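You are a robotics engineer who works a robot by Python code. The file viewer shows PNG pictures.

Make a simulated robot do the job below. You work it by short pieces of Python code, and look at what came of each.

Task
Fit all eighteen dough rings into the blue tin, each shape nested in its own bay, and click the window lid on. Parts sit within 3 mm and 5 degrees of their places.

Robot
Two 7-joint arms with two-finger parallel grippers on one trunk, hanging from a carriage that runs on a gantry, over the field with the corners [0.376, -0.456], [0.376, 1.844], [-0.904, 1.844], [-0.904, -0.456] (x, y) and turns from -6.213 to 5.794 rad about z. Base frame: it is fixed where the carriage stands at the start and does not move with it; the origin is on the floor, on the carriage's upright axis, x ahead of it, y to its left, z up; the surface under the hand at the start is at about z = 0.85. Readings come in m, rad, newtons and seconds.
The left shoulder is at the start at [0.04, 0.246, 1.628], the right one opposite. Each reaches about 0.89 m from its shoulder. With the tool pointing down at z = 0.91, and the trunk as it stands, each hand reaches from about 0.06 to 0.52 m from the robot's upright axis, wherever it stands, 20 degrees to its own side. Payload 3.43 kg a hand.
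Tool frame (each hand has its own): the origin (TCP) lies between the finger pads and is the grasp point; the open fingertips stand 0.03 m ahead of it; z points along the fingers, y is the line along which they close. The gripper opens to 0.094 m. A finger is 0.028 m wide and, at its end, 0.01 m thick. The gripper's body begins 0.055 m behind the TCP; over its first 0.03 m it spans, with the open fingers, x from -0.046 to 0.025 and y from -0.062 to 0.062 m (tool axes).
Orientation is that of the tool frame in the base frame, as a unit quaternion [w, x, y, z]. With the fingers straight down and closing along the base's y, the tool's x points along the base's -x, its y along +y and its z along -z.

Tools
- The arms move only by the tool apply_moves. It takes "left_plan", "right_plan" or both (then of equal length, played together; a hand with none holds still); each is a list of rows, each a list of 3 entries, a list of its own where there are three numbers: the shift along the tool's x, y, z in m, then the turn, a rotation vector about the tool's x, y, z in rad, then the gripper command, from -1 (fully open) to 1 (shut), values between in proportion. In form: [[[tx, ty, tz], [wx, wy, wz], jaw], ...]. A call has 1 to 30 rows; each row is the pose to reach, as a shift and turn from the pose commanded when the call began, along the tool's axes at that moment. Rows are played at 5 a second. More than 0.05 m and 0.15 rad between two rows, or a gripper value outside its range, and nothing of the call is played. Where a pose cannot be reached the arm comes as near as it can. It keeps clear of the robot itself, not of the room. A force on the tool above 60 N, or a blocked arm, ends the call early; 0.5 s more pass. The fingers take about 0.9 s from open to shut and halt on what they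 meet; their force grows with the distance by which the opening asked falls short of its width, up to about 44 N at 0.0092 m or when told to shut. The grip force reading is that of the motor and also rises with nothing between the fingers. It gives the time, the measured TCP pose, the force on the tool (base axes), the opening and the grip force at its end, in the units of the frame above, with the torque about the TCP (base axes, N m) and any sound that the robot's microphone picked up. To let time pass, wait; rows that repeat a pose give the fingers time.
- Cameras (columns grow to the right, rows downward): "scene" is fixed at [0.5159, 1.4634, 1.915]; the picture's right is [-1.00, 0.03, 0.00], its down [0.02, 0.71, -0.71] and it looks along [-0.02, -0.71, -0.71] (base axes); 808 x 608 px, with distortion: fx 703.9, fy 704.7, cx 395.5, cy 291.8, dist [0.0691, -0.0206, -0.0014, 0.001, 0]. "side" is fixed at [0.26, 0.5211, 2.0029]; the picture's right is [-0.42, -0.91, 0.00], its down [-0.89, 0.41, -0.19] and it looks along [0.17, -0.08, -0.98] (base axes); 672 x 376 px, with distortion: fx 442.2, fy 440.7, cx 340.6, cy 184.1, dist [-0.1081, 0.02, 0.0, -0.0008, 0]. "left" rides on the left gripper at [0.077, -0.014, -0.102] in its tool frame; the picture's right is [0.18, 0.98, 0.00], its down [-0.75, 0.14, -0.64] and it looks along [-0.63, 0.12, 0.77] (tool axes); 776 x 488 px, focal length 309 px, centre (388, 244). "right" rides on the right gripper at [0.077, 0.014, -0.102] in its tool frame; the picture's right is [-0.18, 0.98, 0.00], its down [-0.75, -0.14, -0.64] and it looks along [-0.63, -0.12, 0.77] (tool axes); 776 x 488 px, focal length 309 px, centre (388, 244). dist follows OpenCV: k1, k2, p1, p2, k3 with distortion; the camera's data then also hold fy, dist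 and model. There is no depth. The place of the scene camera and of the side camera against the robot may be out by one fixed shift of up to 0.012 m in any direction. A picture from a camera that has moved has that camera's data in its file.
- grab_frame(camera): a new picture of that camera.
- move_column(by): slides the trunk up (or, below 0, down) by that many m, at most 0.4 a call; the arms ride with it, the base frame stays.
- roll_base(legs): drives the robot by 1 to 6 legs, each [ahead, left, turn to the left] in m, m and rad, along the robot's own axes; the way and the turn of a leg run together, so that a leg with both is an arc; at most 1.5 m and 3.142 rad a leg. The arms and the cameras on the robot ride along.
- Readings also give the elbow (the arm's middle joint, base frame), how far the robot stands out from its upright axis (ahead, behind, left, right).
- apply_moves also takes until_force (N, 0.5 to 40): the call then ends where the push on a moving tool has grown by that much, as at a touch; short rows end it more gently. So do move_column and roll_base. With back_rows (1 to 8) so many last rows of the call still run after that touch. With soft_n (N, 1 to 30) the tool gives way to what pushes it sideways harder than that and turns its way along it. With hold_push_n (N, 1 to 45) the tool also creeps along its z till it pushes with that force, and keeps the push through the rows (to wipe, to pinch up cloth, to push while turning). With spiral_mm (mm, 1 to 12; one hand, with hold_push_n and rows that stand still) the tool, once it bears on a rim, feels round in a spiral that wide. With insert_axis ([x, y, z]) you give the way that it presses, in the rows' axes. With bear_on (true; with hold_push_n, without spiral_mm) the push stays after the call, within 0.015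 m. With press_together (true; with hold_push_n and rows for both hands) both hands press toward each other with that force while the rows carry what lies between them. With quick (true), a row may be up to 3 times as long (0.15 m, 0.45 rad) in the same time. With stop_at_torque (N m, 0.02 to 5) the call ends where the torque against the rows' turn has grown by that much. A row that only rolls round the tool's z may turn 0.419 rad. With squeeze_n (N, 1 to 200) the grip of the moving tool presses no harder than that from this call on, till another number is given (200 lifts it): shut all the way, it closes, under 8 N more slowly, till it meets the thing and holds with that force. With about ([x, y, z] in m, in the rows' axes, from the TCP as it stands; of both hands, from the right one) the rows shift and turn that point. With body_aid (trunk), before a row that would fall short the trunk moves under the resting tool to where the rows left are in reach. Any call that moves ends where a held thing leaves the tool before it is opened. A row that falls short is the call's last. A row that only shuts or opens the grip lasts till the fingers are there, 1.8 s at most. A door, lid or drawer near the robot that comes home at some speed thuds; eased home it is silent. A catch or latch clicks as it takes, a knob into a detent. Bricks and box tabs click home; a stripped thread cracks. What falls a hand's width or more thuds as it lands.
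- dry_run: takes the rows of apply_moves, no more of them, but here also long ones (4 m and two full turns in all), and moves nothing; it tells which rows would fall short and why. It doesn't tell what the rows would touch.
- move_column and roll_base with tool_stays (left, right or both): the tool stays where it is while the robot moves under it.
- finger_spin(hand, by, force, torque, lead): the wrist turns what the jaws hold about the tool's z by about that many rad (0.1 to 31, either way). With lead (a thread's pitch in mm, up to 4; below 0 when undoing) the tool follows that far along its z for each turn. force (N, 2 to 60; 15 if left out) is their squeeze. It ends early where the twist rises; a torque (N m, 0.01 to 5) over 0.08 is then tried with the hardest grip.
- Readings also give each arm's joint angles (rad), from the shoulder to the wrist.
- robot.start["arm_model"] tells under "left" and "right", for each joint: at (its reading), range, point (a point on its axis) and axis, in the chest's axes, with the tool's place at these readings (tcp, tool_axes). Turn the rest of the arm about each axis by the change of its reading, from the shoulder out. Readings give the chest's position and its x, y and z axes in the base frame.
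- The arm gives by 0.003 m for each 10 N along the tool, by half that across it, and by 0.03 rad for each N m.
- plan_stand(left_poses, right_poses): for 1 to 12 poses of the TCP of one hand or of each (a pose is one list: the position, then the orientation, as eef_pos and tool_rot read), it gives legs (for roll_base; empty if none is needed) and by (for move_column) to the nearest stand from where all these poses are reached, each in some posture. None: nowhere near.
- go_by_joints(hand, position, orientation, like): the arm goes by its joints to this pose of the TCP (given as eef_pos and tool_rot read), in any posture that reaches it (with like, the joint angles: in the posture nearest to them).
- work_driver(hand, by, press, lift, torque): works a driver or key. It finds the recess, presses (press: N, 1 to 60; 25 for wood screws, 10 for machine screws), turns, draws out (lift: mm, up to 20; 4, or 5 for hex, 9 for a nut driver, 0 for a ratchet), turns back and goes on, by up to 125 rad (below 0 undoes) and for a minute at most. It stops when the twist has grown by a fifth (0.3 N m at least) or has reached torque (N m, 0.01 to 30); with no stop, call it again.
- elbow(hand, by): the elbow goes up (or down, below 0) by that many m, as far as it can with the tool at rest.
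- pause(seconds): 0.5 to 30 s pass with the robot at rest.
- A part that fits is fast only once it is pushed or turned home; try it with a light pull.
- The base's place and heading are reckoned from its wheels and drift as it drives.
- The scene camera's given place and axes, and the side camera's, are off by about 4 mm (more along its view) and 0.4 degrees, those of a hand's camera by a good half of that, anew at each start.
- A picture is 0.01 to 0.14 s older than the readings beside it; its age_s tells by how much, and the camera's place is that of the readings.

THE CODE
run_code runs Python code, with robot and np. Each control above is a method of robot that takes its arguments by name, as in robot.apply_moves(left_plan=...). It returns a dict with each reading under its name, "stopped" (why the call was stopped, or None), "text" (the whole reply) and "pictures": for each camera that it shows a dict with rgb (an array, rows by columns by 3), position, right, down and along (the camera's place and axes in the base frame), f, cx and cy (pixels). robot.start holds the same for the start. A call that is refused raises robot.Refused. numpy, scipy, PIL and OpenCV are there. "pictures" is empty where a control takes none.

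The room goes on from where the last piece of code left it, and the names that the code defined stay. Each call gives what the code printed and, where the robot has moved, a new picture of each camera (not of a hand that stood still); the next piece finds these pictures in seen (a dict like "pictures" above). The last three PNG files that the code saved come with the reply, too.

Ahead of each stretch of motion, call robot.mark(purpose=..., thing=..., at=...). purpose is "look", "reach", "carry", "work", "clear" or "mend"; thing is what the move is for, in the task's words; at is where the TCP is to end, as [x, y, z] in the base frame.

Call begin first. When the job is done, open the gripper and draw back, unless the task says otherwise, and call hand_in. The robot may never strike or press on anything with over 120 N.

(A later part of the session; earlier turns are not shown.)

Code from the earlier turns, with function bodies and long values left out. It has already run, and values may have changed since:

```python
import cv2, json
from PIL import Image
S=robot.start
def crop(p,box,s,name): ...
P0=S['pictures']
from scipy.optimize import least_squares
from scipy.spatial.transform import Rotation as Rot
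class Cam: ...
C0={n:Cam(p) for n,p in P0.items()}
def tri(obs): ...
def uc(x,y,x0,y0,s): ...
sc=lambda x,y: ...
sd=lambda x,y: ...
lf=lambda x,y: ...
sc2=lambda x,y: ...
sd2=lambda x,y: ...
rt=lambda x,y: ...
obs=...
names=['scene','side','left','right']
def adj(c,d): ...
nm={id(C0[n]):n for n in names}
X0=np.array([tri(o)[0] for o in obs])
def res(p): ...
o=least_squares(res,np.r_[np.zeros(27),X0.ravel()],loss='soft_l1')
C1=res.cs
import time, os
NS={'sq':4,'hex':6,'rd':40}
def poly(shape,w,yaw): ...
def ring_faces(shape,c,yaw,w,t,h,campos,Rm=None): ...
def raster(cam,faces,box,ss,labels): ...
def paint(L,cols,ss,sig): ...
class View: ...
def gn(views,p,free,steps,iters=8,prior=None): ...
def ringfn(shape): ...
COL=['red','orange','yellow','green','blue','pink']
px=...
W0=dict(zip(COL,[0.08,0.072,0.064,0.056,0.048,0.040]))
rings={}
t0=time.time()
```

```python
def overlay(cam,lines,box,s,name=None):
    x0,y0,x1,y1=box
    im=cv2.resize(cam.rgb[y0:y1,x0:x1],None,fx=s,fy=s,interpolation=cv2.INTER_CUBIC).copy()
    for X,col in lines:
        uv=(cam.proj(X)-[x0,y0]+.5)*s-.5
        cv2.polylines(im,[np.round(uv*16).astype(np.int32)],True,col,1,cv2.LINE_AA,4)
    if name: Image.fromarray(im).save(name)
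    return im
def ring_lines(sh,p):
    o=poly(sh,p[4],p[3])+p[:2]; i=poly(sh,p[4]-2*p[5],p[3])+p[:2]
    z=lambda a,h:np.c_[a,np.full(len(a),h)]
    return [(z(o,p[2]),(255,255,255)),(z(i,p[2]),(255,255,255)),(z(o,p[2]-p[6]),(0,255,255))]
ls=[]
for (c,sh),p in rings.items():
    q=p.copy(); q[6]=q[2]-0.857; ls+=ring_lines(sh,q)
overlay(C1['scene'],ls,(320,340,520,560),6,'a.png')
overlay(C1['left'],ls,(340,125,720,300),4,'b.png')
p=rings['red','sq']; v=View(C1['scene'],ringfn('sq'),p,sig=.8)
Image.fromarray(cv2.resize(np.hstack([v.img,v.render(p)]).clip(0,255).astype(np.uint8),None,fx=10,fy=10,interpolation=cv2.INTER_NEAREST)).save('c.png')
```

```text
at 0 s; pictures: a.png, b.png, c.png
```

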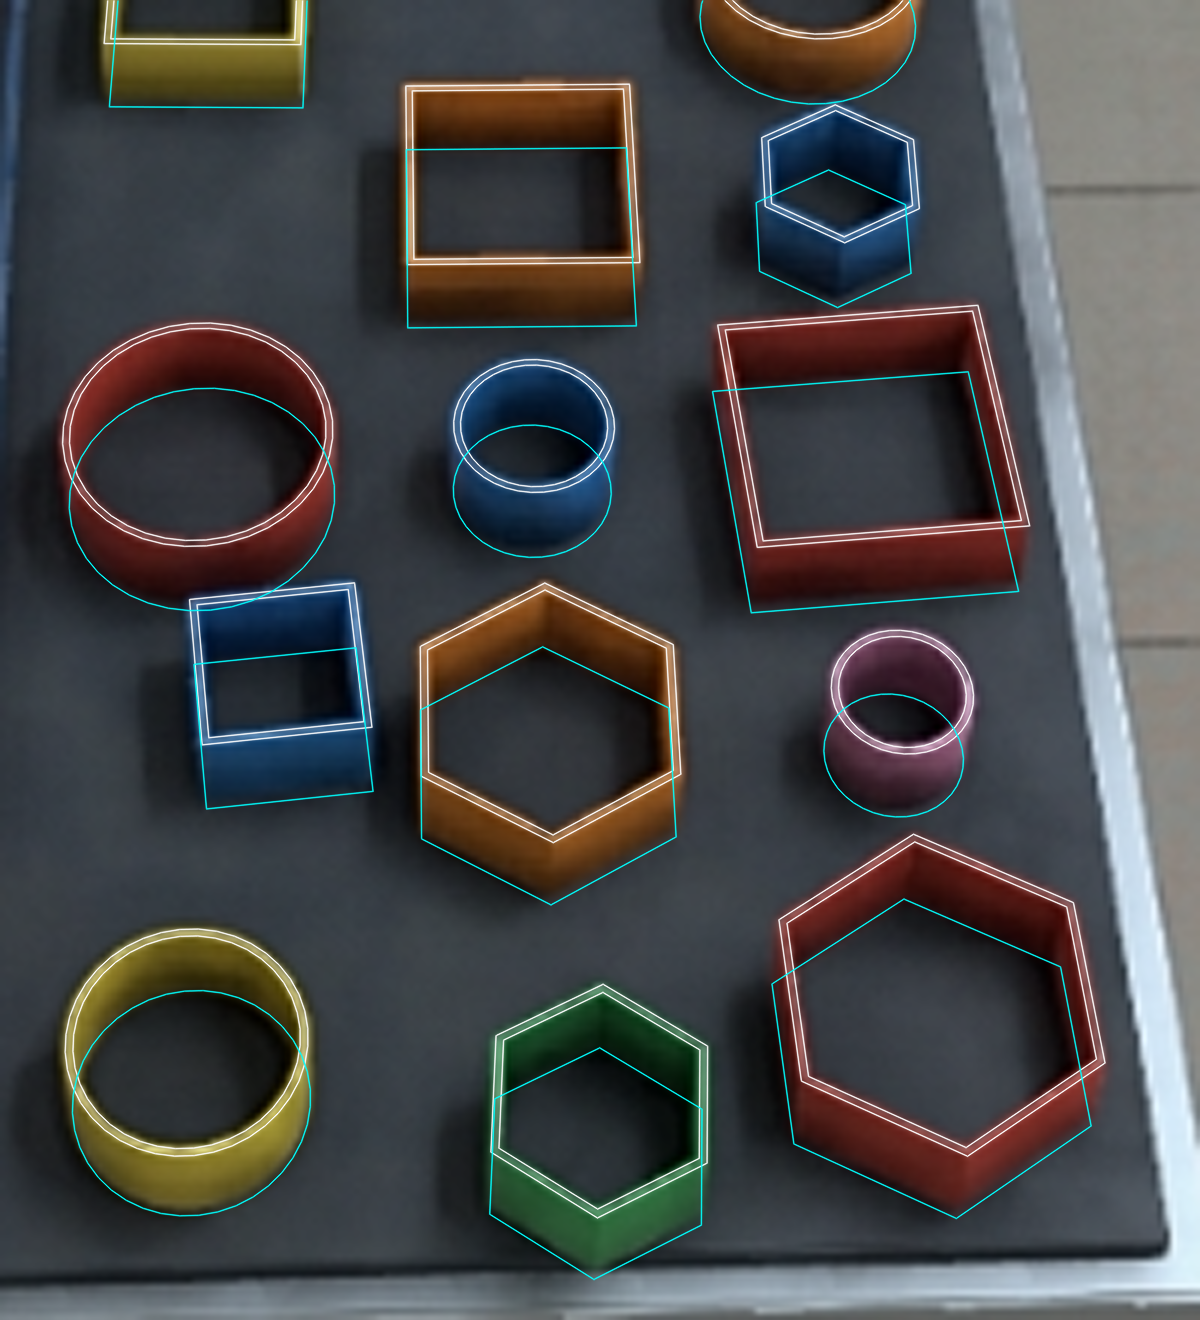

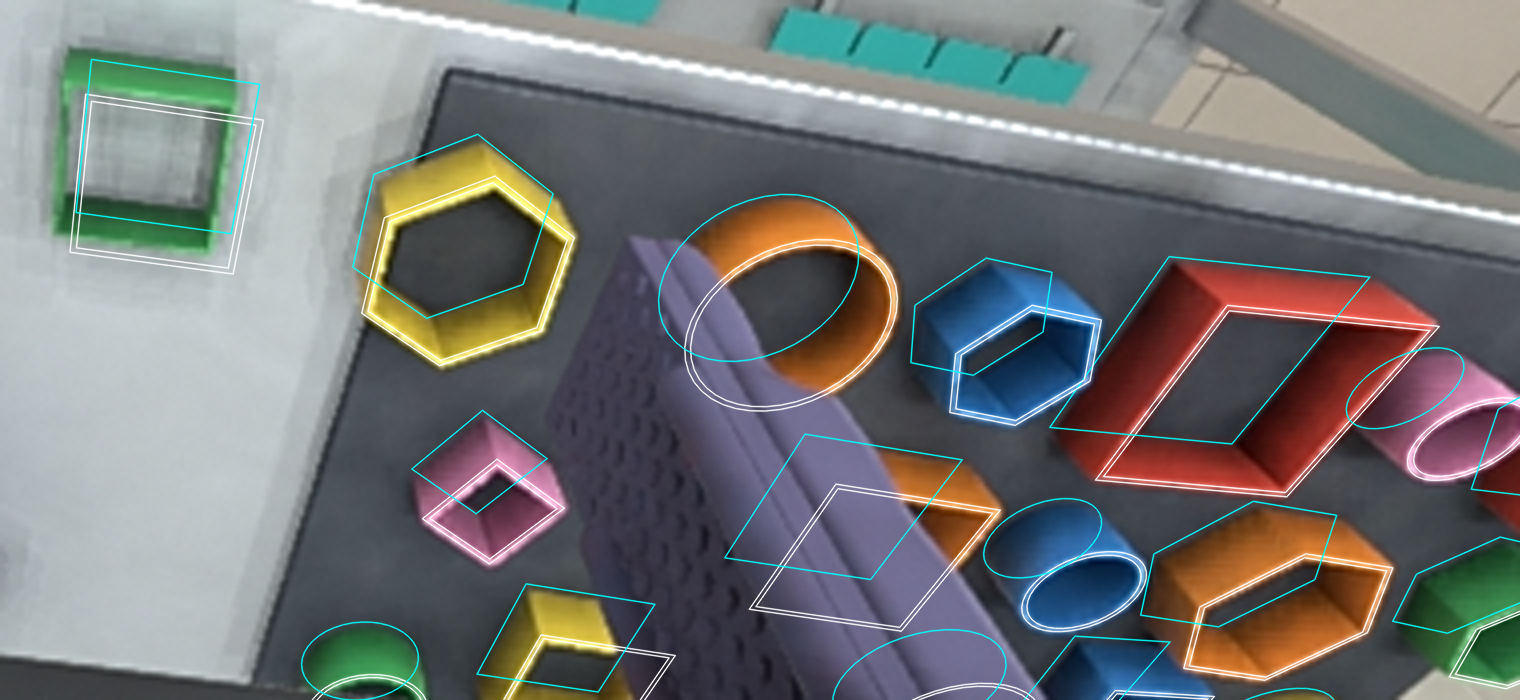

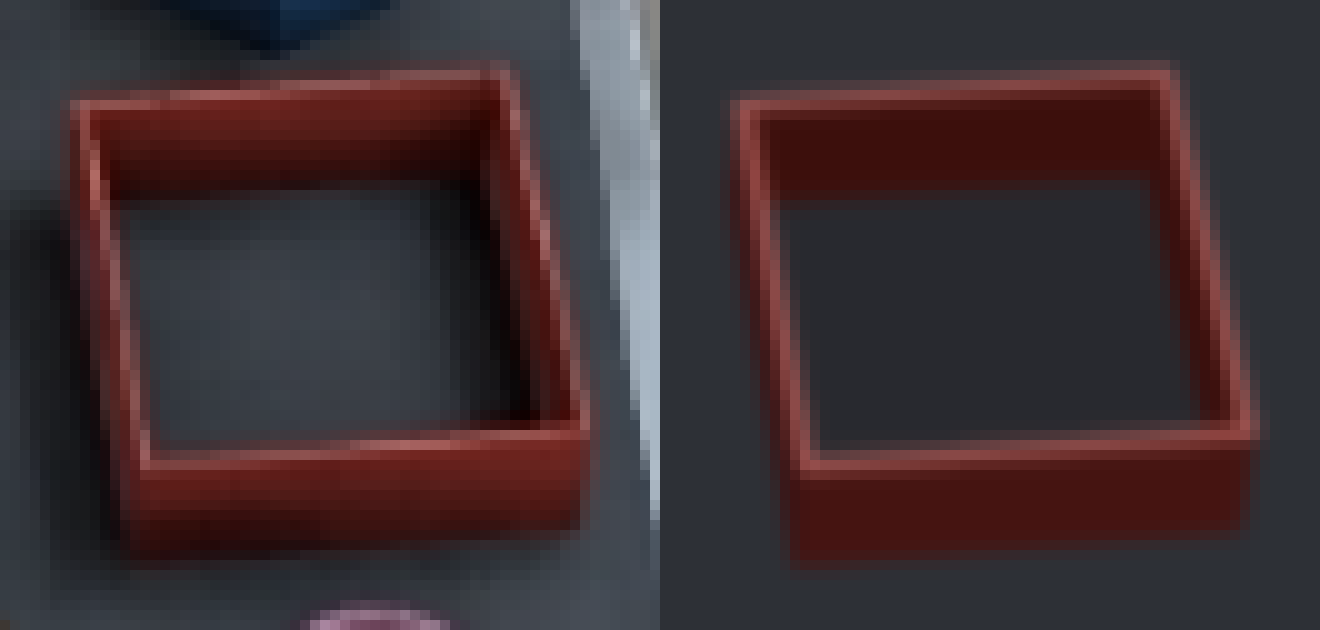

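```python
# rectified top views of the tin from the right-hand camera, at rib height and rim height
def rect(cam,c,yaw,z,L,Wd,res=0.0003):
    u=np.arange(-L/2,L/2,res); v=np.arange(Wd/2,-Wd/2,-res); U,V=np.meshgrid(u,v)
    ca,sa=np.cos(yaw),np.sin(yaw)
    X=np.stack([c[0]+U*ca-V*sa,c[1]+U*sa+V*ca,np.full_like(U,z)],-1)
    uv=cam.proj(X).astype(np.float32)
    im=cv2.remap(cam.rgb,uv[...,0],uv[...,1],cv2.INTER_CUBIC)
    return im
def grid(im,L,Wd,res,step=0.01):
    im=im.copy(); H,W=im.shape[:2]
    for k in range(-int(L/2/step),int(L/2/step)+1):
        x=int(round((k*step+L/2)/res)); cv2.line(im,(x,0),(x,8 if k%5 else 20),(255,255,0),1); cv2.line(im,(x,H//2-4),(x,H//2+4),(255,255,0),1)
    for k in range(-int(Wd/2/step),int(Wd/2/step)+1):
        y=int(round((Wd/2-k*step)/res)); cv2.line(im,(0,y),(8 if k%5 else 20,y),(255,255,0),1); cv2.line(im,(W//2-4,y),(W//2+4,y),(255,255,0),1)
    return im
tc=np.array([0.5358,0.1192]); tyaw=np.arctan2(0.2344+0.276-0.0039+0.0374,0.6436+0.5575-0.4277-0.5143); print(np.degrees(tyaw))
ims=[grid(rect(C1['right'],tc,tyaw,z,0.34,0.13,0.00025),0.34,0.13,0.00025) for z in(0.888,0.864)]
Image.fromarray(np.vstack(ims)).save('a.png')
ims=[grid(rect(C1[n],tc,tyaw,0.864,0.34,0.13,0.00025),0.34,0.13,0.00025) for n in('side','scene')]
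Image.fromarray(np.vstack(ims)).save('b.png')
# finger near face (tool x=+0.014) rectified
def toolcam(hand,rgb):
    s=-1 if hand=='left' else 1
    p=P0[hand]; q=S[hand+'_tool_rot']; Rt=Rot.from_quat([q[1],q[2],q[3],q[0]]).as_matrix()
    c=Cam(p); c.pos=(c.pos-np.array(S[hand+'_eef_pos']))@Rt; c.R=c.R@Rt; c.rgb=rgb
    return c
out=[]
for h in('left','right'):
    c=toolcam(h,P0[h]['rgb']); print(h,c.pos,c.R)
    res_=0.00015
    Y,Z=np.meshgrid(np.arange(-0.09,0.09,res_),np.arange(0.045,-0.06,-res_))
    uv=c.proj(np.stack([np.full_like(Y,0.014),Y,Z],-1)).astype(np.float32)
    im=cv2.remap(c.rgb,uv[...,0],uv[...,1],cv2.INTER_CUBIC)
    for y in np.arange(-0.087,0.09,0.01): 
        if y<0: cv2.line(im,(int((y+.09)/res_),0),(int((y+.09)/res_),700),(255,255,0),1);cv2.line(im,(int((-y+.09)/res_),0),(int((-y+.09)/res_),700),(255,255,0),1)
    for z in np.arange(0.03,-0.06,-0.01): cv2.line(im,(0,int((.045-z)/res_)),(1200,int((.045-z)/res_)),(255,255,0),1)
    out.append(im)
Image.fromarray(np.vstack(out)).save('c.png')
print('switch',tri([(C1['scene'],np.array([186.,305])),(C1['side'],np.array([95.,78]))]))
print('wall',tri([(C1['scene'],np.array([209.,572])),(C1['side'],np.array([112.,160]))]))
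```

```text
64.52806848307078
left [ 0.0768 -0.0135 -0.1003] [[ 0.1838  0.983  -0.0035]
 [-0.7552  0.1389 -0.6406]
 [-0.6292  0.1203  0.7679]]
right [ 0.0775  0.0158 -0.1029] [[-0.1842  0.9829  0.0013]
 [-0.7525 -0.1402 -0.6435]
 [-0.6323 -0.1195  0.7654]]
switch (array([0.7687, 0.7978, 1.2393]), [array([-1.5, -0.8]), array([0.4, 1.1])])
wall (array([0.7821, 0.9766, 0.8344]), [array([-2.1, -0.8]), array([0.3, 1.2])])
at 0 s; pictures: a.png, b.png, c.png
```

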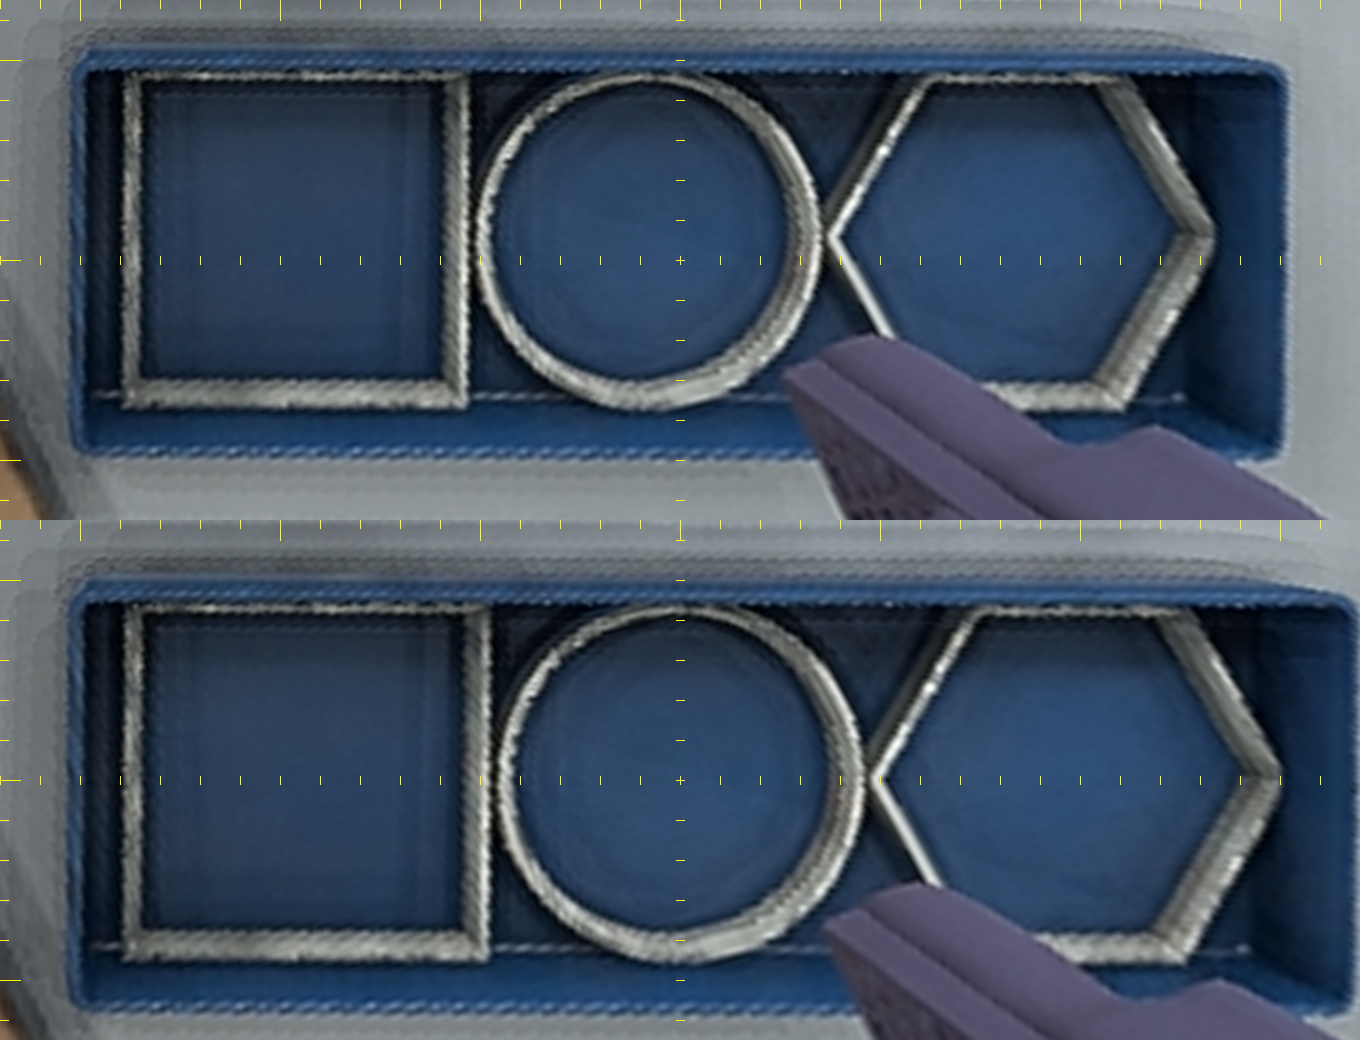

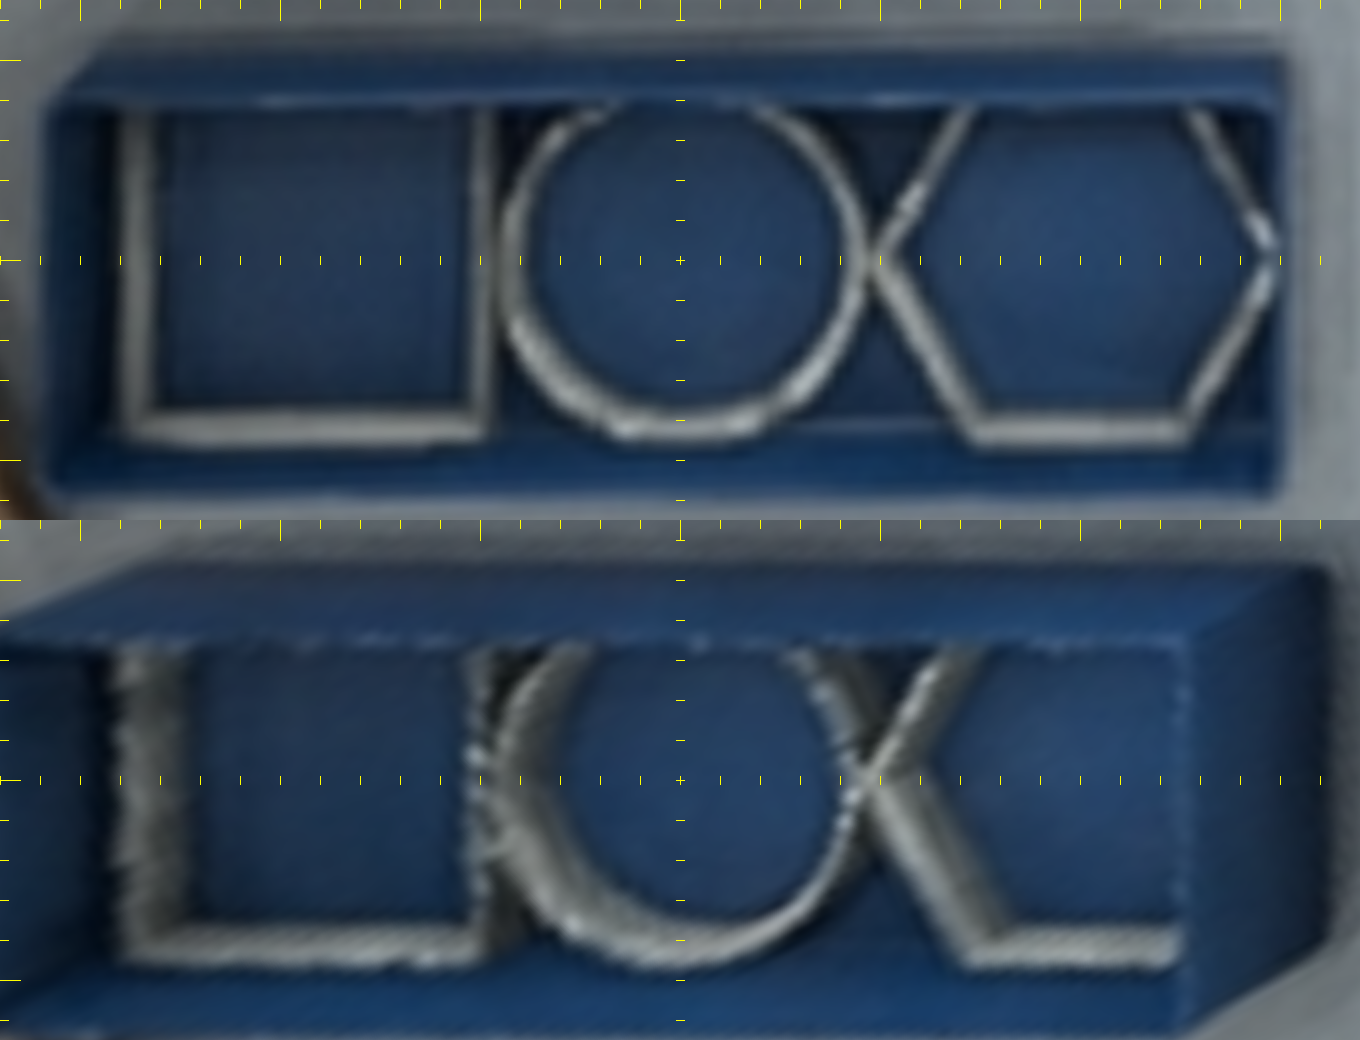

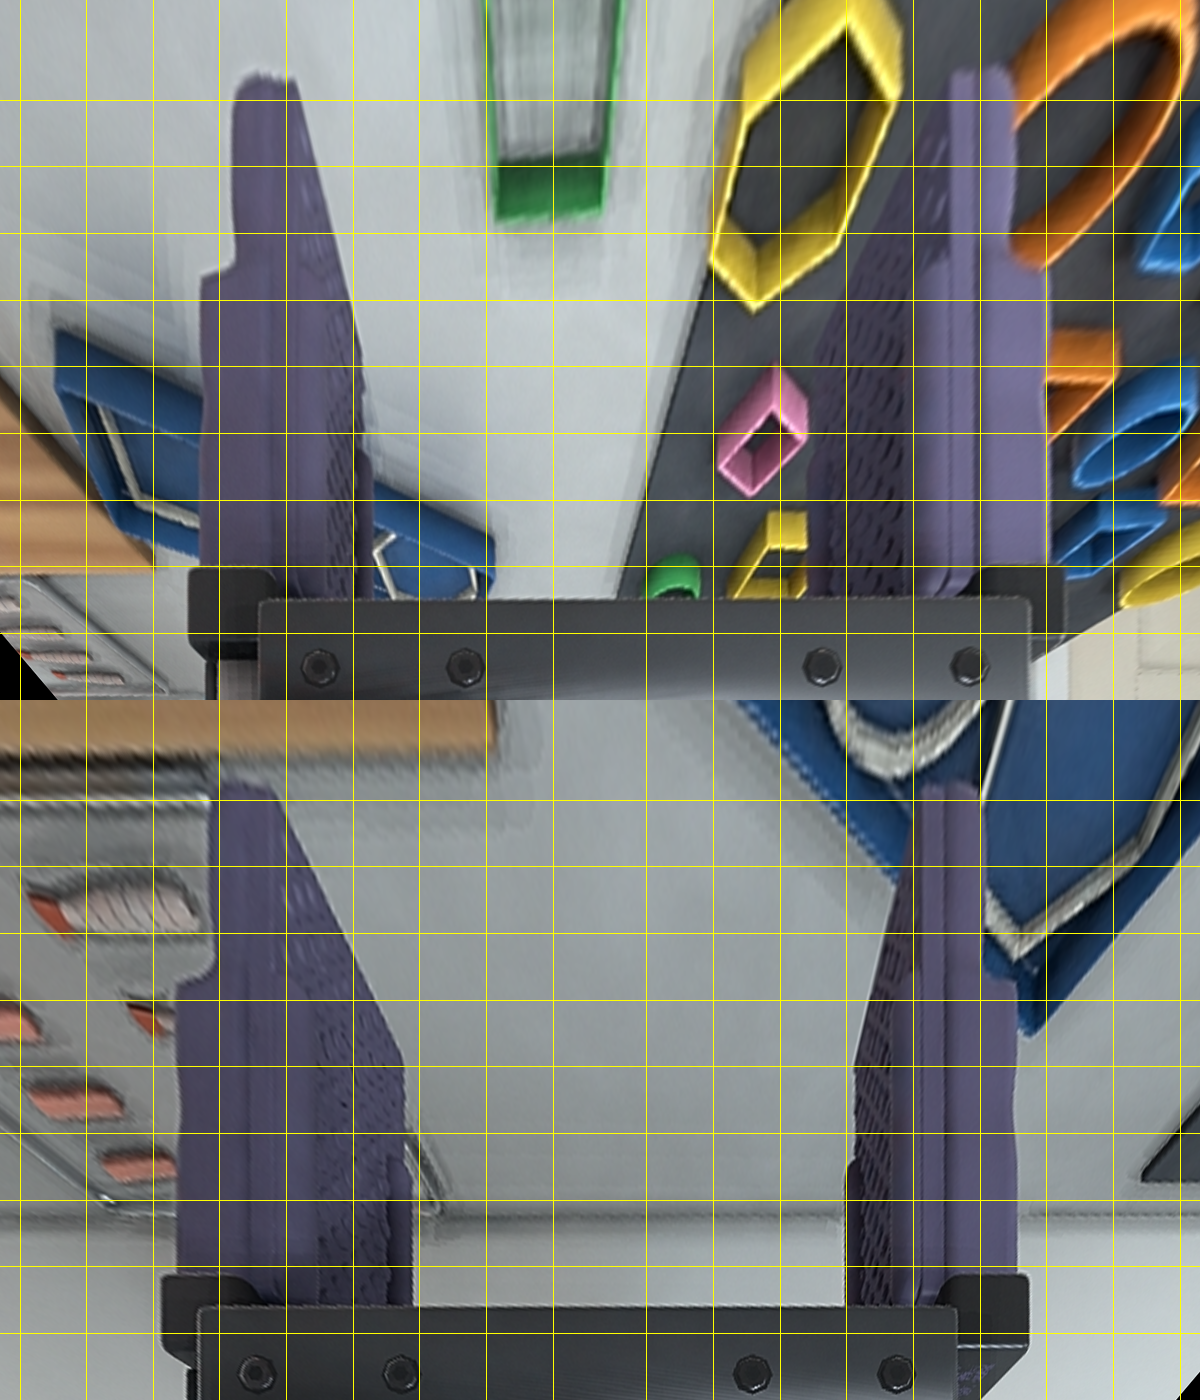

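```python
crop(P0['scene'],(480,60,590,190),9,'a.png')
crop(P0['left'],(470,170,640,330),7,'b.png')
lc=np.array([0.675,0.684])
ims=[grid(rect(C1[n],lc,np.pi/2,z,0.34,0.13,0.00025),0.34,0.13,0.00025) for n,z in(('side',0.865),('scene',0.865))]
Image.fromarray(np.vstack(ims)).save('c.png')
for a,b in [((196,428),(657,153)),((416,425),(718,290)),((383,980),(287,480)),((122,986),(233,340))]:
    print(tri([(C1['scene'],sc(*a)[1]),(C1['side'],sd(*b)[1])]))
```

```text
(array([0.7294, 0.5283, 0.8702]), [array([0.2, 0.1]), array([-0. , -0.2])])
(array([0.6219, 0.5286, 0.8702]), [array([-0.2, -0.1]), array([0. , 0.1])])
(array([0.6213, 0.8384, 0.8736]), [array([-0.4, -0.1]), array([0.1, 0.3])])
(array([0.7276, 0.8387, 0.874 ]), [array([0.2, 0.1]), array([-0. , -0.1])])
at 0 s; pictures: a.png, b.png, c.png
```

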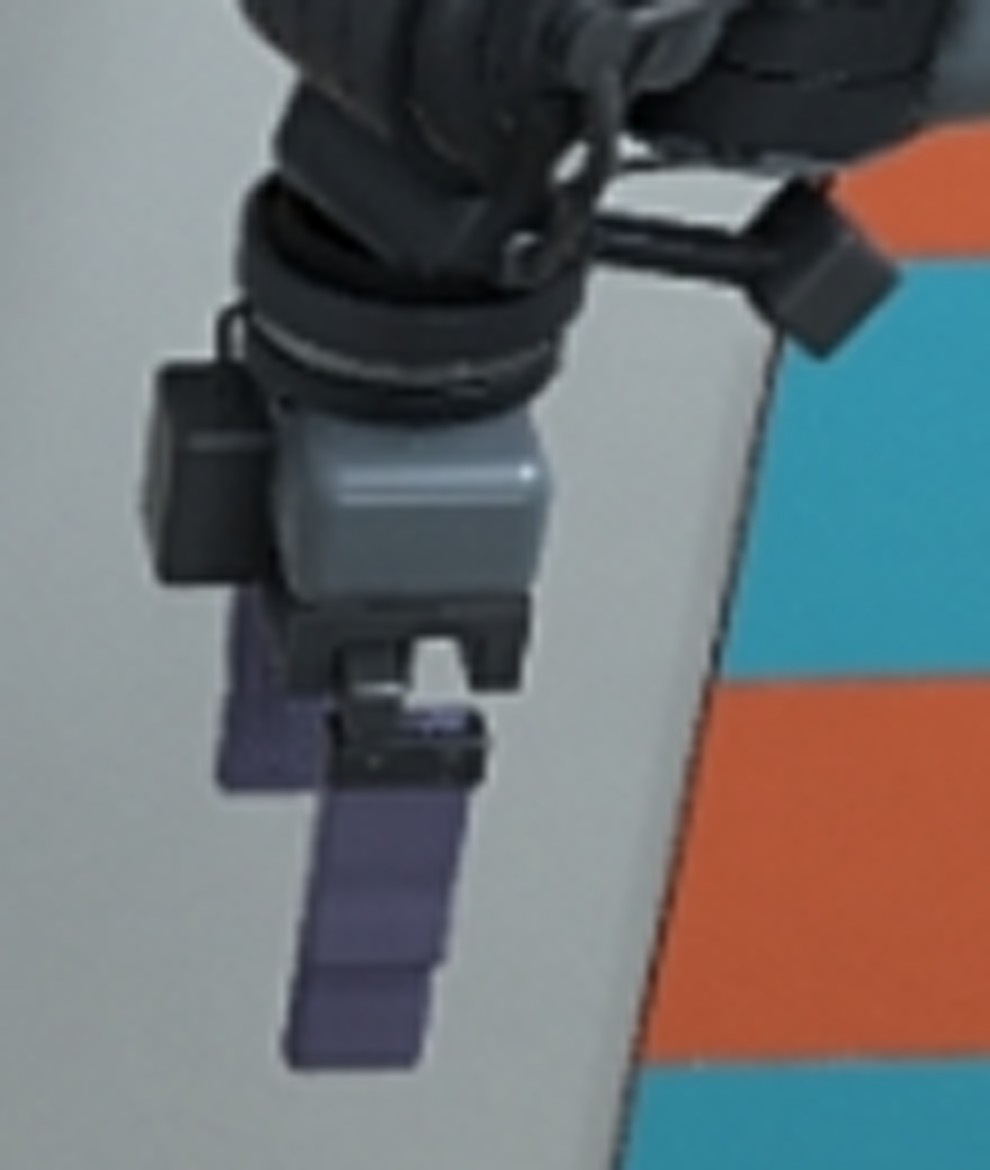

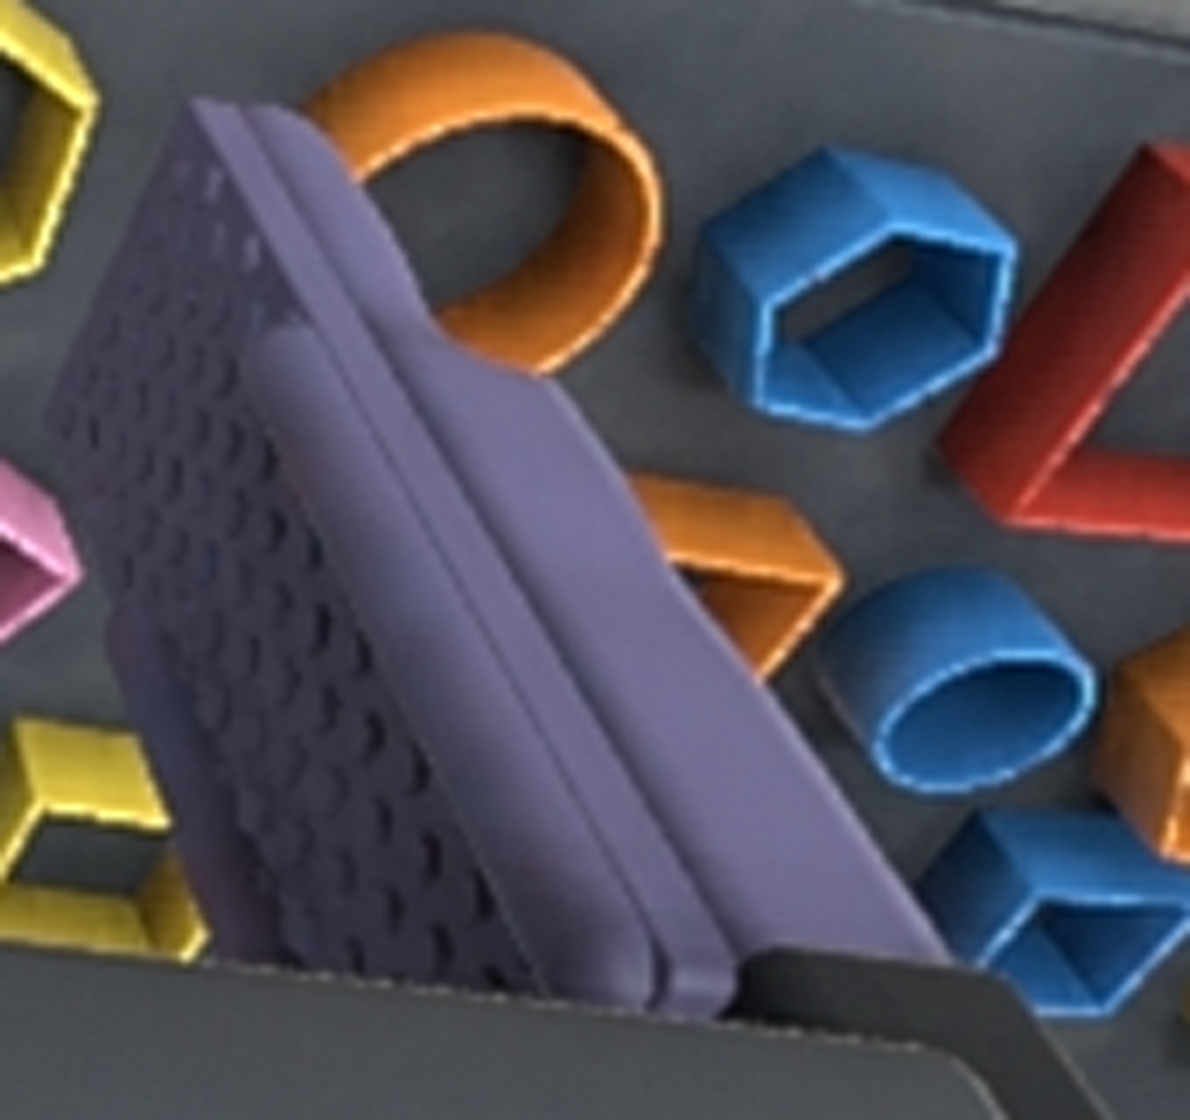

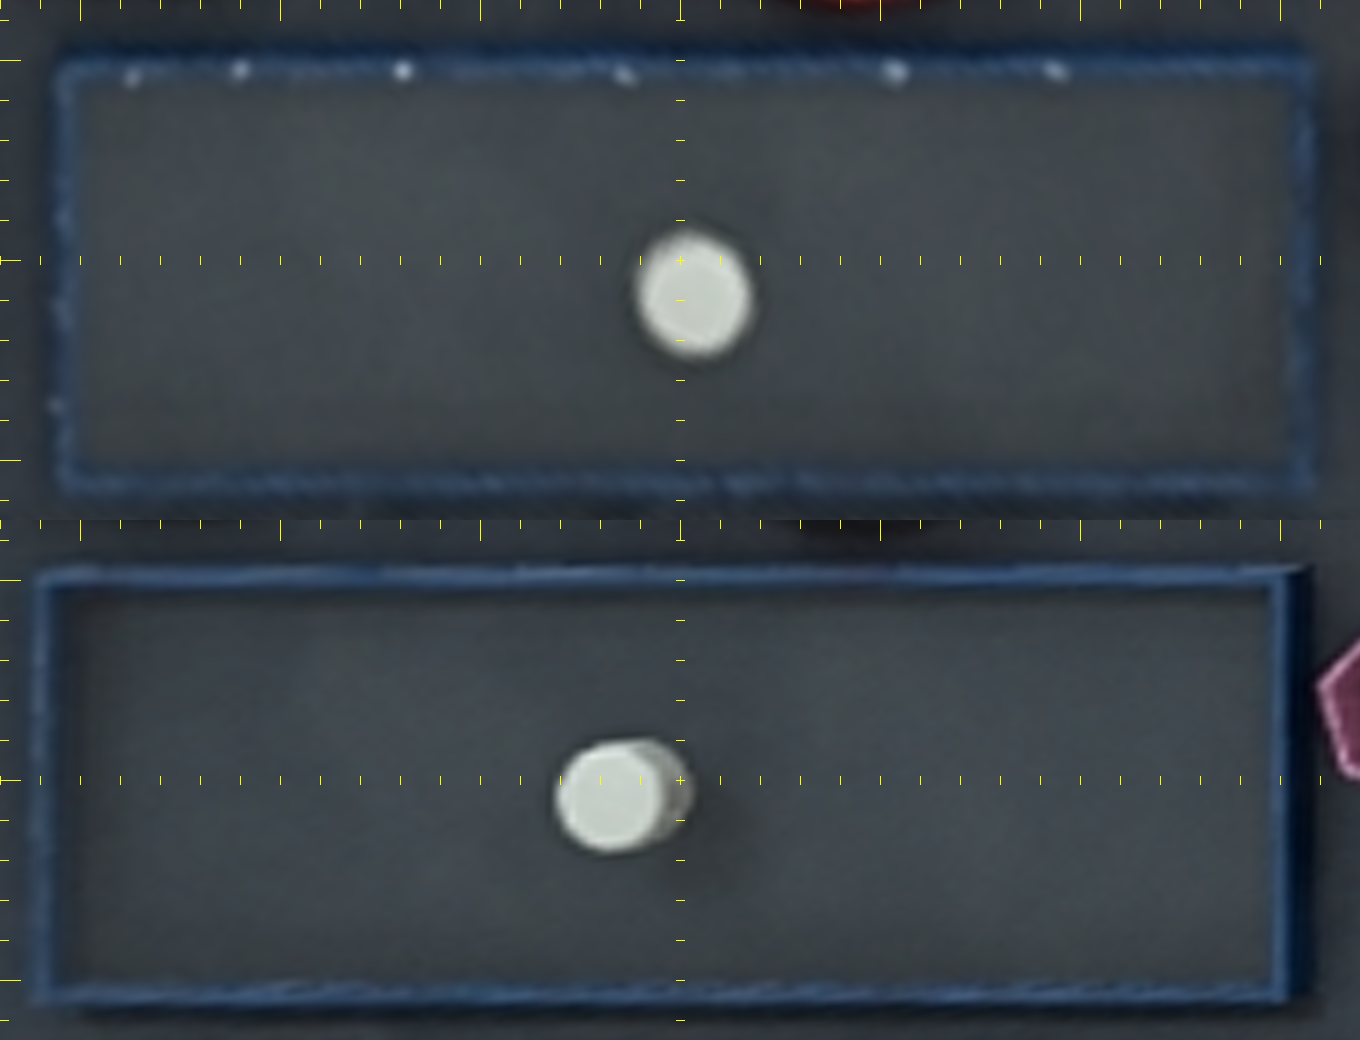

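```python
AM=S['arm_model']
def fk(hand,q,full=False):
    m=AM[hand]; R=np.eye(3); t=np.zeros(3); pts=[];ax=[]
    for i in range(7):
        a=np.array(m['axis'][i]);a=a/np.linalg.norm(a);p=np.array(m['point'][i])
        pts.append(R@p+t);ax.append(R@a)
        Ri=Rot.from_rotvec(a*(q[i]-m['at'][i])).as_matrix()
        t=R@(p-Ri@p)+t; R=R@Ri
    P=R@np.array(m['tcp'])+t; Rt=R@np.array(m['tool_axes']).T
    return (P,Rt,np.array(pts),np.array(ax)) if full else (P,Rt)
Rdef=np.diag([-1.,1,-1])
Rz=lambda a:Rot.from_rotvec([0,0,a]).as_matrix()
Rtool=lambda psi:Rz(psi)@Rdef
def ik(hand,P,Rt,q0,n=60):
    rg=np.array(AM[hand]['range']); mid=rg.mean(1); hw=(rg[:,1]-rg[:,0])/2; q=np.array(q0,float)
    for _ in range(n):
        p,R,pts,ax=fk(hand,q,True)
        e=np.r_[P-p,0.3*Rot.from_matrix(Rt@R.T).as_rotvec()]
        J=np.vstack([np.cross(ax,p-pts).T,0.3*ax.T]); Jp=J.T@np.linalg.inv(J@J.T+1e-4*np.eye(6))
        u=(q-mid)/hw; g=-0.3*u**5
        q=np.clip(q+np.clip(Jp@e+(np.eye(7)-Jp@J)@g,-.3,.3),rg[:,0],rg[:,1])
    return q,np.linalg.norm(e),np.minimum(q-rg[:,0],rg[:,1]-q),pts
tu=np.array([np.cos(tyaw),np.sin(tyaw)])
T=[(*(tc-0.094*tu),-25),(*tc,-25),(*(tc+0.1*tu),5),(0.351,0.31,0),(0.363,0.424,0),(0.363,0.63,0),(0.363,0.908,0),(0.453,0.936,0),(0.56,0.917,0),(0.652,0.88,20),(0.675,0.684,0)]
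q0=S['left_joint angles']
for bx,by,H,hd in [(0.15,0.25,1.40,0),(0.15,0.25,1.35,0),(0.15,0.22,1.35,0),(0.12,0.25,1.33,0),(0.18,0.25,1.40,0),(0.10,0.25,1.3,0),(0.1,0.27,1.35,-0.25)]:
    print(bx,by,H,hd)
    for x,y,ps in T:
        o=[]
        for z in(0.90,0.99):
            P=Rz(-hd)@np.array([x-bx,y-by,z-H]); q,e,m,pts=ik('left',P,Rtool(np.radians(ps)-hd),q0)
            o.append('%.3f m%.2f j%d elb%.2f ez%.2f'%(e,m.min(),m.argmin()+1,q[3],pts[3][2]+H))
        print('   %.2f %.2f'%(x,y),' | '.join(o))
```

```text
0.15 0.25 1.4 0
   0.50 0.03 0.009 m0.00 j2 elb1.06 ez1.12 | 0.013 m0.00 j2 elb1.29 ez1.12
   0.54 0.12 0.000 m0.14 j2 elb1.28 ez1.09 | 0.000 m0.12 j6 elb1.48 ez1.10
   0.58 0.21 0.000 m0.25 j2 elb1.40 ez1.08 | 0.000 m0.08 j6 elb1.60 ez1.09
   0.35 0.31 0.000 m0.32 j6 elb2.12 ez1.08 | 0.000 m0.05 j6 elb2.34 ez1.08
   0.36 0.42 0.000 m0.29 j4 elb2.22 ez1.10 | 0.000 m0.04 j4 elb2.47 ez1.11
   0.36 0.63 0.000 m0.32 j6 elb2.15 ez1.09 | 0.000 m0.07 j6 elb2.40 ez1.10
   0.36 0.91 0.000 m0.30 j6 elb1.55 ez1.07 | 0.000 m0.06 j6 elb1.75 ez1.07
   0.45 0.94 0.000 m0.36 j6 elb1.27 ez1.10 | 0.000 m0.13 j6 elb1.49 ez1.10
   0.56 0.92 0.000 m0.45 j6 elb1.01 ez1.13 | 0.000 m0.20 j6 elb1.26 ez1.13
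   0.65 0.88 0.000 m0.60 j6 elb0.66 ez1.18 | 0.000 m0.29 j6 elb1.01 ez1.16
   0.68 0.68 0.000 m0.38 j6 elb1.23 ez1.10 | 0.000 m0.13 j6 elb1.45 ez1.10
0.15 0.25 1.35 0
   0.50 0.03 0.011 m0.00 j2 elb1.21 ez1.07 | 0.020 m0.00 j2 elb1.37 ez1.08
   0.54 0.12 0.000 m0.14 j2 elb1.40 ez1.05 | 0.004 m0.00 j6 elb1.56 ez1.06
   0.58 0.21 0.000 m0.19 j6 elb1.52 ez1.04 | 0.017 m0.00 j6 elb1.68 ez1.05
   0.35 0.31 0.000 m0.18 j6 elb2.25 ez1.03 | 0.041 m0.00 j6 elb2.44 ez1.02
   0.36 0.42 0.000 m0.15 j4 elb2.37 ez1.06 | 0.029 m0.00 j4 elb2.51 ez1.06
   0.36 0.63 0.000 m0.18 j6 elb2.30 ez1.05 | 0.034 m0.00 j6 elb2.51 ez1.04
   0.36 0.91 0.000 m0.16 j6 elb1.67 ez1.02 | 0.027 m0.00 j6 elb1.83 ez1.03
   0.45 0.94 0.000 m0.23 j6 elb1.40 ez1.05 | 0.000 m0.00 j6 elb1.57 ez1.06
   0.56 0.92 0.000 m0.30 j6 elb1.17 ez1.07 | 0.000 m0.08 j6 elb1.35 ez1.08
   0.65 0.88 0.000 m0.42 j6 elb0.87 ez1.11 | 0.000 m0.16 j6 elb1.13 ez1.11
   0.68 0.68 0.000 m0.24 j6 elb1.36 ez1.05 | 0.000 m0.01 j6 elb1.53 ez1.06
0.15 0.22 1.35 0
   0.50 0.03 0.000 m0.06 j2 elb1.33 ez1.05 | 0.000 m0.02 j6 elb1.48 ez1.07
   0.54 0.12 0.000 m0.20 j6 elb1.49 ez1.04 | 0.014 m0.00 j6 elb1.65 ez1.05
   0.58 0.21 0.000 m0.17 j6 elb1.58 ez1.03 | 0.023 m0.00 j6 elb1.75 ez1.04
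   0.35 0.31 0.000 m0.20 j6 elb2.30 ez1.04 | 0.033 m0.00 j6 elb2.50 ez1.03
   0.36 0.42 0.000 m0.13 j4 elb2.38 ez1.07 | 0.041 m0.00 j4 elb2.51 ez1.07
   0.36 0.63 0.000 m0.16 j6 elb2.25 ez1.04 | 0.042 m0.00 j6 elb2.46 ez1.04
   0.36 0.91 0.000 m0.18 j6 elb1.56 ez1.03 | 0.017 m0.00 j6 elb1.72 ez1.04
   0.45 0.94 0.000 m0.27 j6 elb1.28 ez1.06 | 0.000 m0.04 j6 elb1.45 ez1.07
   0.56 0.92 0.000 m0.36 j6 elb1.03 ez1.09 | 0.000 m0.13 j6 elb1.23 ez1.10
   0.65 0.88 0.000 m0.49 j6 elb0.71 ez1.14 | 0.000 m0.22 j6 elb1.00 ez1.13
   0.68 0.68 0.000 m0.25 j6 elb1.31 ez1.06 | 0.000 m0.03 j6 elb1.48 ez1.07
0.12 0.25 1.33 0
   0.50 0.03 0.036 m0.00 j2 elb1.17 ez1.05 | 0.044 m0.00 j2 elb1.32 ez1.07
   0.54 0.12 0.000 m0.11 j2 elb1.35 ez1.04 | 0.010 m0.00 j6 elb1.49 ez1.05
   0.58 0.21 0.000 m0.16 j6 elb1.45 ez1.03 | 0.023 m0.00 j6 elb1.61 ez1.04
   0.35 0.31 0.000 m0.10 j6 elb2.25 ez1.00 | 0.074 m0.00 j6 elb2.43 ez0.99
   0.36 0.42 0.000 m0.14 j6 elb2.36 ez1.02 | 0.047 m0.00 j4 elb2.51 ez1.01
   0.36 0.63 0.000 m0.10 j6 elb2.30 ez1.02 | 0.071 m0.00 j6 elb2.49 ez1.01
   0.36 0.91 0.000 m0.12 j6 elb1.66 ez1.01 | 0.042 m0.00 j6 elb1.81 ez1.02
   0.45 0.94 0.000 m0.20 j6 elb1.37 ez1.04 | 0.008 m0.00 j6 elb1.53 ez1.05
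   0.56 0.92 0.000 m0.29 j6 elb1.10 ez1.07 | 0.000 m0.07 j6 elb1.28 ez1.08
   0.65 0.88 0.000 m0.44 j6 elb0.74 ez1.12 | 0.000 m0.18 j6 elb1.01 ez1.12
   0.68 0.68 0.000 m0.23 j6 elb1.27 ez1.05 | 0.000 m0.01 j6 elb1.44 ez1.06
0.18 0.25 1.4 0
   0.50 0.03 0.000 m0.02 j2 elb1.15 ez1.11 | 0.000 m0.01 j2 elb1.37 ez1.11
   0.54 0.12 0.000 m0.18 j2 elb1.37 ez1.09 | 0.000 m0.09 j6 elb1.56 ez1.09
   0.58 0.21 0.000 m0.29 j2 elb1.49 ez1.07 | 0.000 m0.06 j6 elb1.69 ez1.08
   0.35 0.31 0.000 m0.34 j6 elb2.16 ez1.09 | 0.000 m0.08 j6 elb2.39 ez1.08
   0.36 0.42 0.000 m0.25 j4 elb2.26 ez1.12 | 0.004 m0.00 j4 elb2.51 ez1.13
   0.36 0.63 0.000 m0.30 j2 elb2.19 ez1.10 | 0.000 m0.07 j4 elb2.45 ez1.11
   0.36 0.91 0.000 m0.29 j6 elb1.59 ez1.07 | 0.000 m0.05 j6 elb1.78 ez1.07
   0.45 0.94 0.000 m0.34 j6 elb1.34 ez1.09 | 0.000 m0.11 j6 elb1.55 ez1.09
   0.56 0.92 0.000 m0.41 j6 elb1.12 ez1.11 | 0.000 m0.17 j6 elb1.36 ez1.11
   0.65 0.88 0.000 m0.52 j6 elb0.85 ez1.15 | 0.000 m0.23 j6 elb1.16 ez1.14
   0.68 0.68 0.000 m0.34 j6 elb1.36 ez1.09 | 0.000 m0.10 j6 elb1.57 ez1.09
0.1 0.25 1.3 0
   0.50 0.03 0.054 m0.00 j2 elb1.17 ez1.03 | 0.062 m0.00 j2 elb1.29 ez1.05
   0.54 0.12 0.000 m0.09 j2 elb1.34 ez1.02 | 0.027 m0.00 j6 elb1.46 ez1.04
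   0.58 0.21 0.000 m0.11 j6 elb1.44 ez1.01 | 0.040 m0.00 j6 elb1.57 ez1.03
   0.35 0.31 0.002 m0.00 j6 elb2.27 ez0.97 | 0.121 m0.00 j6 elb2.44 ez0.96
   0.36 0.42 0.000 m0.03 j6 elb2.39 ez0.98 | 0.097 m0.00 j4 elb2.51 ez0.97
   0.36 0.63 0.001 m0.00 j6 elb2.32 ez0.98 | 0.121 m0.00 j6 elb2.50 ez0.97
   0.36 0.91 0.000 m0.05 j6 elb1.68 ez0.98 | 0.066 m0.00 j6 elb1.81 ez1.00
   0.45 0.94 0.000 m0.14 j6 elb1.38 ez1.01 | 0.026 m0.00 j6 elb1.51 ez1.03
   0.56 0.92 0.000 m0.25 j6 elb1.09 ez1.05 | 0.000 m0.04 j6 elb1.24 ez1.07
   0.65 0.88 0.000 m0.42 j6 elb0.69 ez1.11 | 0.000 m0.16 j6 elb0.94 ez1.11
   0.68 0.68 0.000 m0.19 j6 elb1.24 ez1.03 | 0.008 m0.00 j6 elb1.38 ez1.05
0.1 0.27 1.35 -0.25
   0.50 0.03 0.000 m0.07 j2 elb1.22 ez1.07 | 0.000 m0.05 j6 elb1.38 ez1.08
   0.54 0.12 0.000 m0.22 j6 elb1.42 ez1.04 | 0.006 m0.00 j6 elb1.58 ez1.06
   0.58 0.21 0.000 m0.18 j6 elb1.54 ez1.03 | 0.019 m0.00 j6 elb1.71 ez1.04
   0.35 0.31 0.000 m0.18 j6 elb2.26 ez1.03 | 0.040 m0.00 j6 elb2.45 ez1.02
   0.36 0.42 0.000 m0.14 j4 elb2.38 ez1.07 | 0.039 m0.00 j4 elb2.51 ez1.07
   0.36 0.63 0.000 m0.18 j6 elb2.31 ez1.05 | 0.027 m0.00 j4 elb2.51 ez1.05
   0.36 0.91 0.000 m0.15 j6 elb1.69 ez1.02 | 0.029 m0.00 j6 elb1.85 ez1.03
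   0.45 0.94 0.000 m0.22 j6 elb1.43 ez1.04 | 0.003 m0.00 j6 elb1.60 ez1.05
   0.56 0.92 0.000 m0.29 j6 elb1.20 ez1.07 | 0.000 m0.06 j6 elb1.39 ez1.08
   0.65 0.88 0.000 m0.40 j6 elb0.91 ez1.11 | 0.000 m0.14 j6 elb1.18 ez1.11
   0.68 0.68 0.000 m0.22 j6 elb1.41 ez1.05 | 0.001 m0.00 j6 elb1.58 ez1.06
at 0 s; pictures: none, as the robot has not moved
```

```python
T2=[(*(tc-0.094*tu),-25,0.90),(*(tc-0.094*tu),-25,0.97),(*(tc+0.1*tu),5,0.97),(0.351,0.31,0,0.97),(0.363,0.424,0,0.97),(0.363,0.54,0,0.97),(0.363,0.908,0,0.97),(0.652,0.88,20,0.90),(0.56,0.917,0,0.90)]
out=[]
for hd in(-0.3,-0.55):
  for sx in(0.17,0.21,0.25):
    for sy in(0.48,0.53):
      for H in(1.40,1.44,1.48):
        b=np.array([sx,sy,0])-Rz(hd)@np.array([0.04,0.246,0]); ms=[]
        for x,y,ps,z in T2:
            P=Rz(-hd)@np.array([x-b[0],y-b[1],z-H]); q,e,m,pts=ik('left',P,Rtool(np.radians(ps)-hd),q0,30)
            ms.append(min(m.min(),(q[3]-0.35)*0.7)-10*e)
        out.append((min(ms),hd,sx,sy,H,b[:2].round(3),np.round(ms,2)))
for o in sorted(out,key=lambda o:-o[0])[:12]: print(o)
```

```text
(np.float64(0.13345065546873022), -0.55, 0.21, 0.53, 1.44, array([0.047, 0.341]), array([0.14, 0.13, 0.24, 0.21, 0.2 , 0.15, 0.18, 0.25, 0.49]))
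(np.float64(0.1273610352674809), -0.55, 0.25, 0.53, 1.48, array([0.087, 0.341]), array([0.13, 0.13, 0.33, 0.34, 0.27, 0.13, 0.28, 0.3 , 0.49]))
(np.float64(0.1105278740785132), -0.55, 0.25, 0.48, 1.44, array([0.087, 0.291]), array([0.21, 0.24, 0.19, 0.22, 0.11, 0.12, 0.2 , 0.24, 0.44]))
(np.float64(0.10893802792263359), -0.3, 0.25, 0.48, 1.44, array([0.139, 0.257]), array([0.15, 0.16, 0.19, 0.22, 0.11, 0.12, 0.2 , 0.25, 0.45]))
(np.float64(0.10821448055961004), -0.3, 0.25, 0.48, 1.48, array([0.139, 0.257]), array([0.14, 0.16, 0.3 , 0.34, 0.23, 0.11, 0.32, 0.11, 0.34]))
(np.float64(0.10420765962371625), -0.55, 0.21, 0.53, 1.48, array([0.047, 0.341]), array([0.1 , 0.14, 0.35, 0.32, 0.32, 0.26, 0.29, 0.12, 0.39]))
(np.float64(0.09817352829979915), -0.55, 0.25, 0.53, 1.44, array([0.087, 0.341]), array([0.14, 0.14, 0.21, 0.23, 0.15, 0.1 , 0.17, 0.41, 0.47]))
(np.float64(0.08901535740724713), -0.3, 0.21, 0.48, 1.44, array([0.099, 0.257]), array([0.13, 0.14, 0.21, 0.25, 0.16, 0.17, 0.21, 0.09, 0.34]))
(np.float64(0.08404677502959869), -0.55, 0.17, 0.53, 1.44, array([0.007, 0.341]), array([0.14, 0.14, 0.29, 0.19, 0.24, 0.22, 0.19, 0.08, 0.37]))
(np.float64(0.08347214334832502), -0.55, 0.21, 0.48, 1.44, array([0.047, 0.291]), array([0.21, 0.23, 0.21, 0.25, 0.16, 0.18, 0.21, 0.08, 0.33]))
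(np.float64(0.0743149657449049), -0.55, 0.17, 0.53, 1.4, array([0.007, 0.341]), array([0.14, 0.14, 0.17, 0.07, 0.13, 0.11, 0.08, 0.2 , 0.45]))
(np.float64(0.04913473071384729), -0.55, 0.21, 0.48, 1.4, array([0.047, 0.291]), array([0.21, 0.19, 0.1 , 0.13, 0.05, 0.06, 0.1 , 0.2 , 0.43]))
at 0 s; pictures: none, as the robot has not moved
```

```python
# green square stands on the counter, not on the mat: refit with its top lower
p=rings['green','sq'].copy(); p[:3]=[0.3497,0.310,0.881]; p[6]=0.031
vs=[View(C1[n],ringfn('sq'),p,sig=0.8) for n in('scene','side','left')]
p=gn(vs,p,[0,1,2,3,4],[.0005,.0005,.0005,.015,.0008,.0005,.0008],10); print(p); rings['green','sq']=p
th=-0.55; D=np.array([0.057+0.0016,0.316-0.0015])
V=np.array([[np.sin(th)/th,-(1-np.cos(th))/th],[(1-np.cos(th))/th,np.sin(th)/th]])
a,l=np.linalg.solve(V,D); print(a,l)
robot.mark(purpose="reach",thing="pink square ring",at=[0.425,0.451,0.972])
r=robot.roll_base(legs=[[float(a),float(l),th]])
print(r['text'])
```

```text
[0.3502 0.3091 0.878  0.0511 0.056  0.002  0.031 ]
-0.02937220997452026 0.32264671865210554
time: 2.4
left_eef_pos: [0.4255, 0.4524, 1.1543]
left_tool_rot: [0.0, 0.269, 0.963, -0.001]
left_wrist_force: [-0.5, -0.3, 1.1]
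left_torque: [-0.02, -0.01, 0.04]
left_finger_gap: 0.0938
left_grip_force: 0.1
left_joint angles: [-0.548, -0.023, 0.126, 2.262, 0.312, -1.723, -0.428]
left_elbow: [0.0893, 0.5786, 1.3223]
right_eef_pos: [0.4641, 0.091, 1.1822]
right_tool_rot: [0.0, 0.269, 0.963, 0.0]
right_wrist_force: [0.2, 1.2, -0.4]
right_torque: [-0.02, 0.01, 0.01]
right_finger_gap: 0.094
right_grip_force: 0.0
right_joint angles: [0.297, -0.159, -0.581, 1.47, 0.145, -1.806, 0.459]
right_elbow: [0.1067, 0.0814, 1.3171]
trunk travel left (down, up): [-0.781, 0.0]
robot x, y, heading: [0.0594, 0.3119, -0.545]
stands out: [0.515, 0.177, 0.37, 0.312]
chest position: [0.0581, 0.3149, 1.6282]
chest axes: [[0.8556, -0.5177, 0.0], [0.5177, 0.8556, 0.0001], [0.0, -0.0001, 1.0]]
at 2 s; pictures: scene, right, left, side
```

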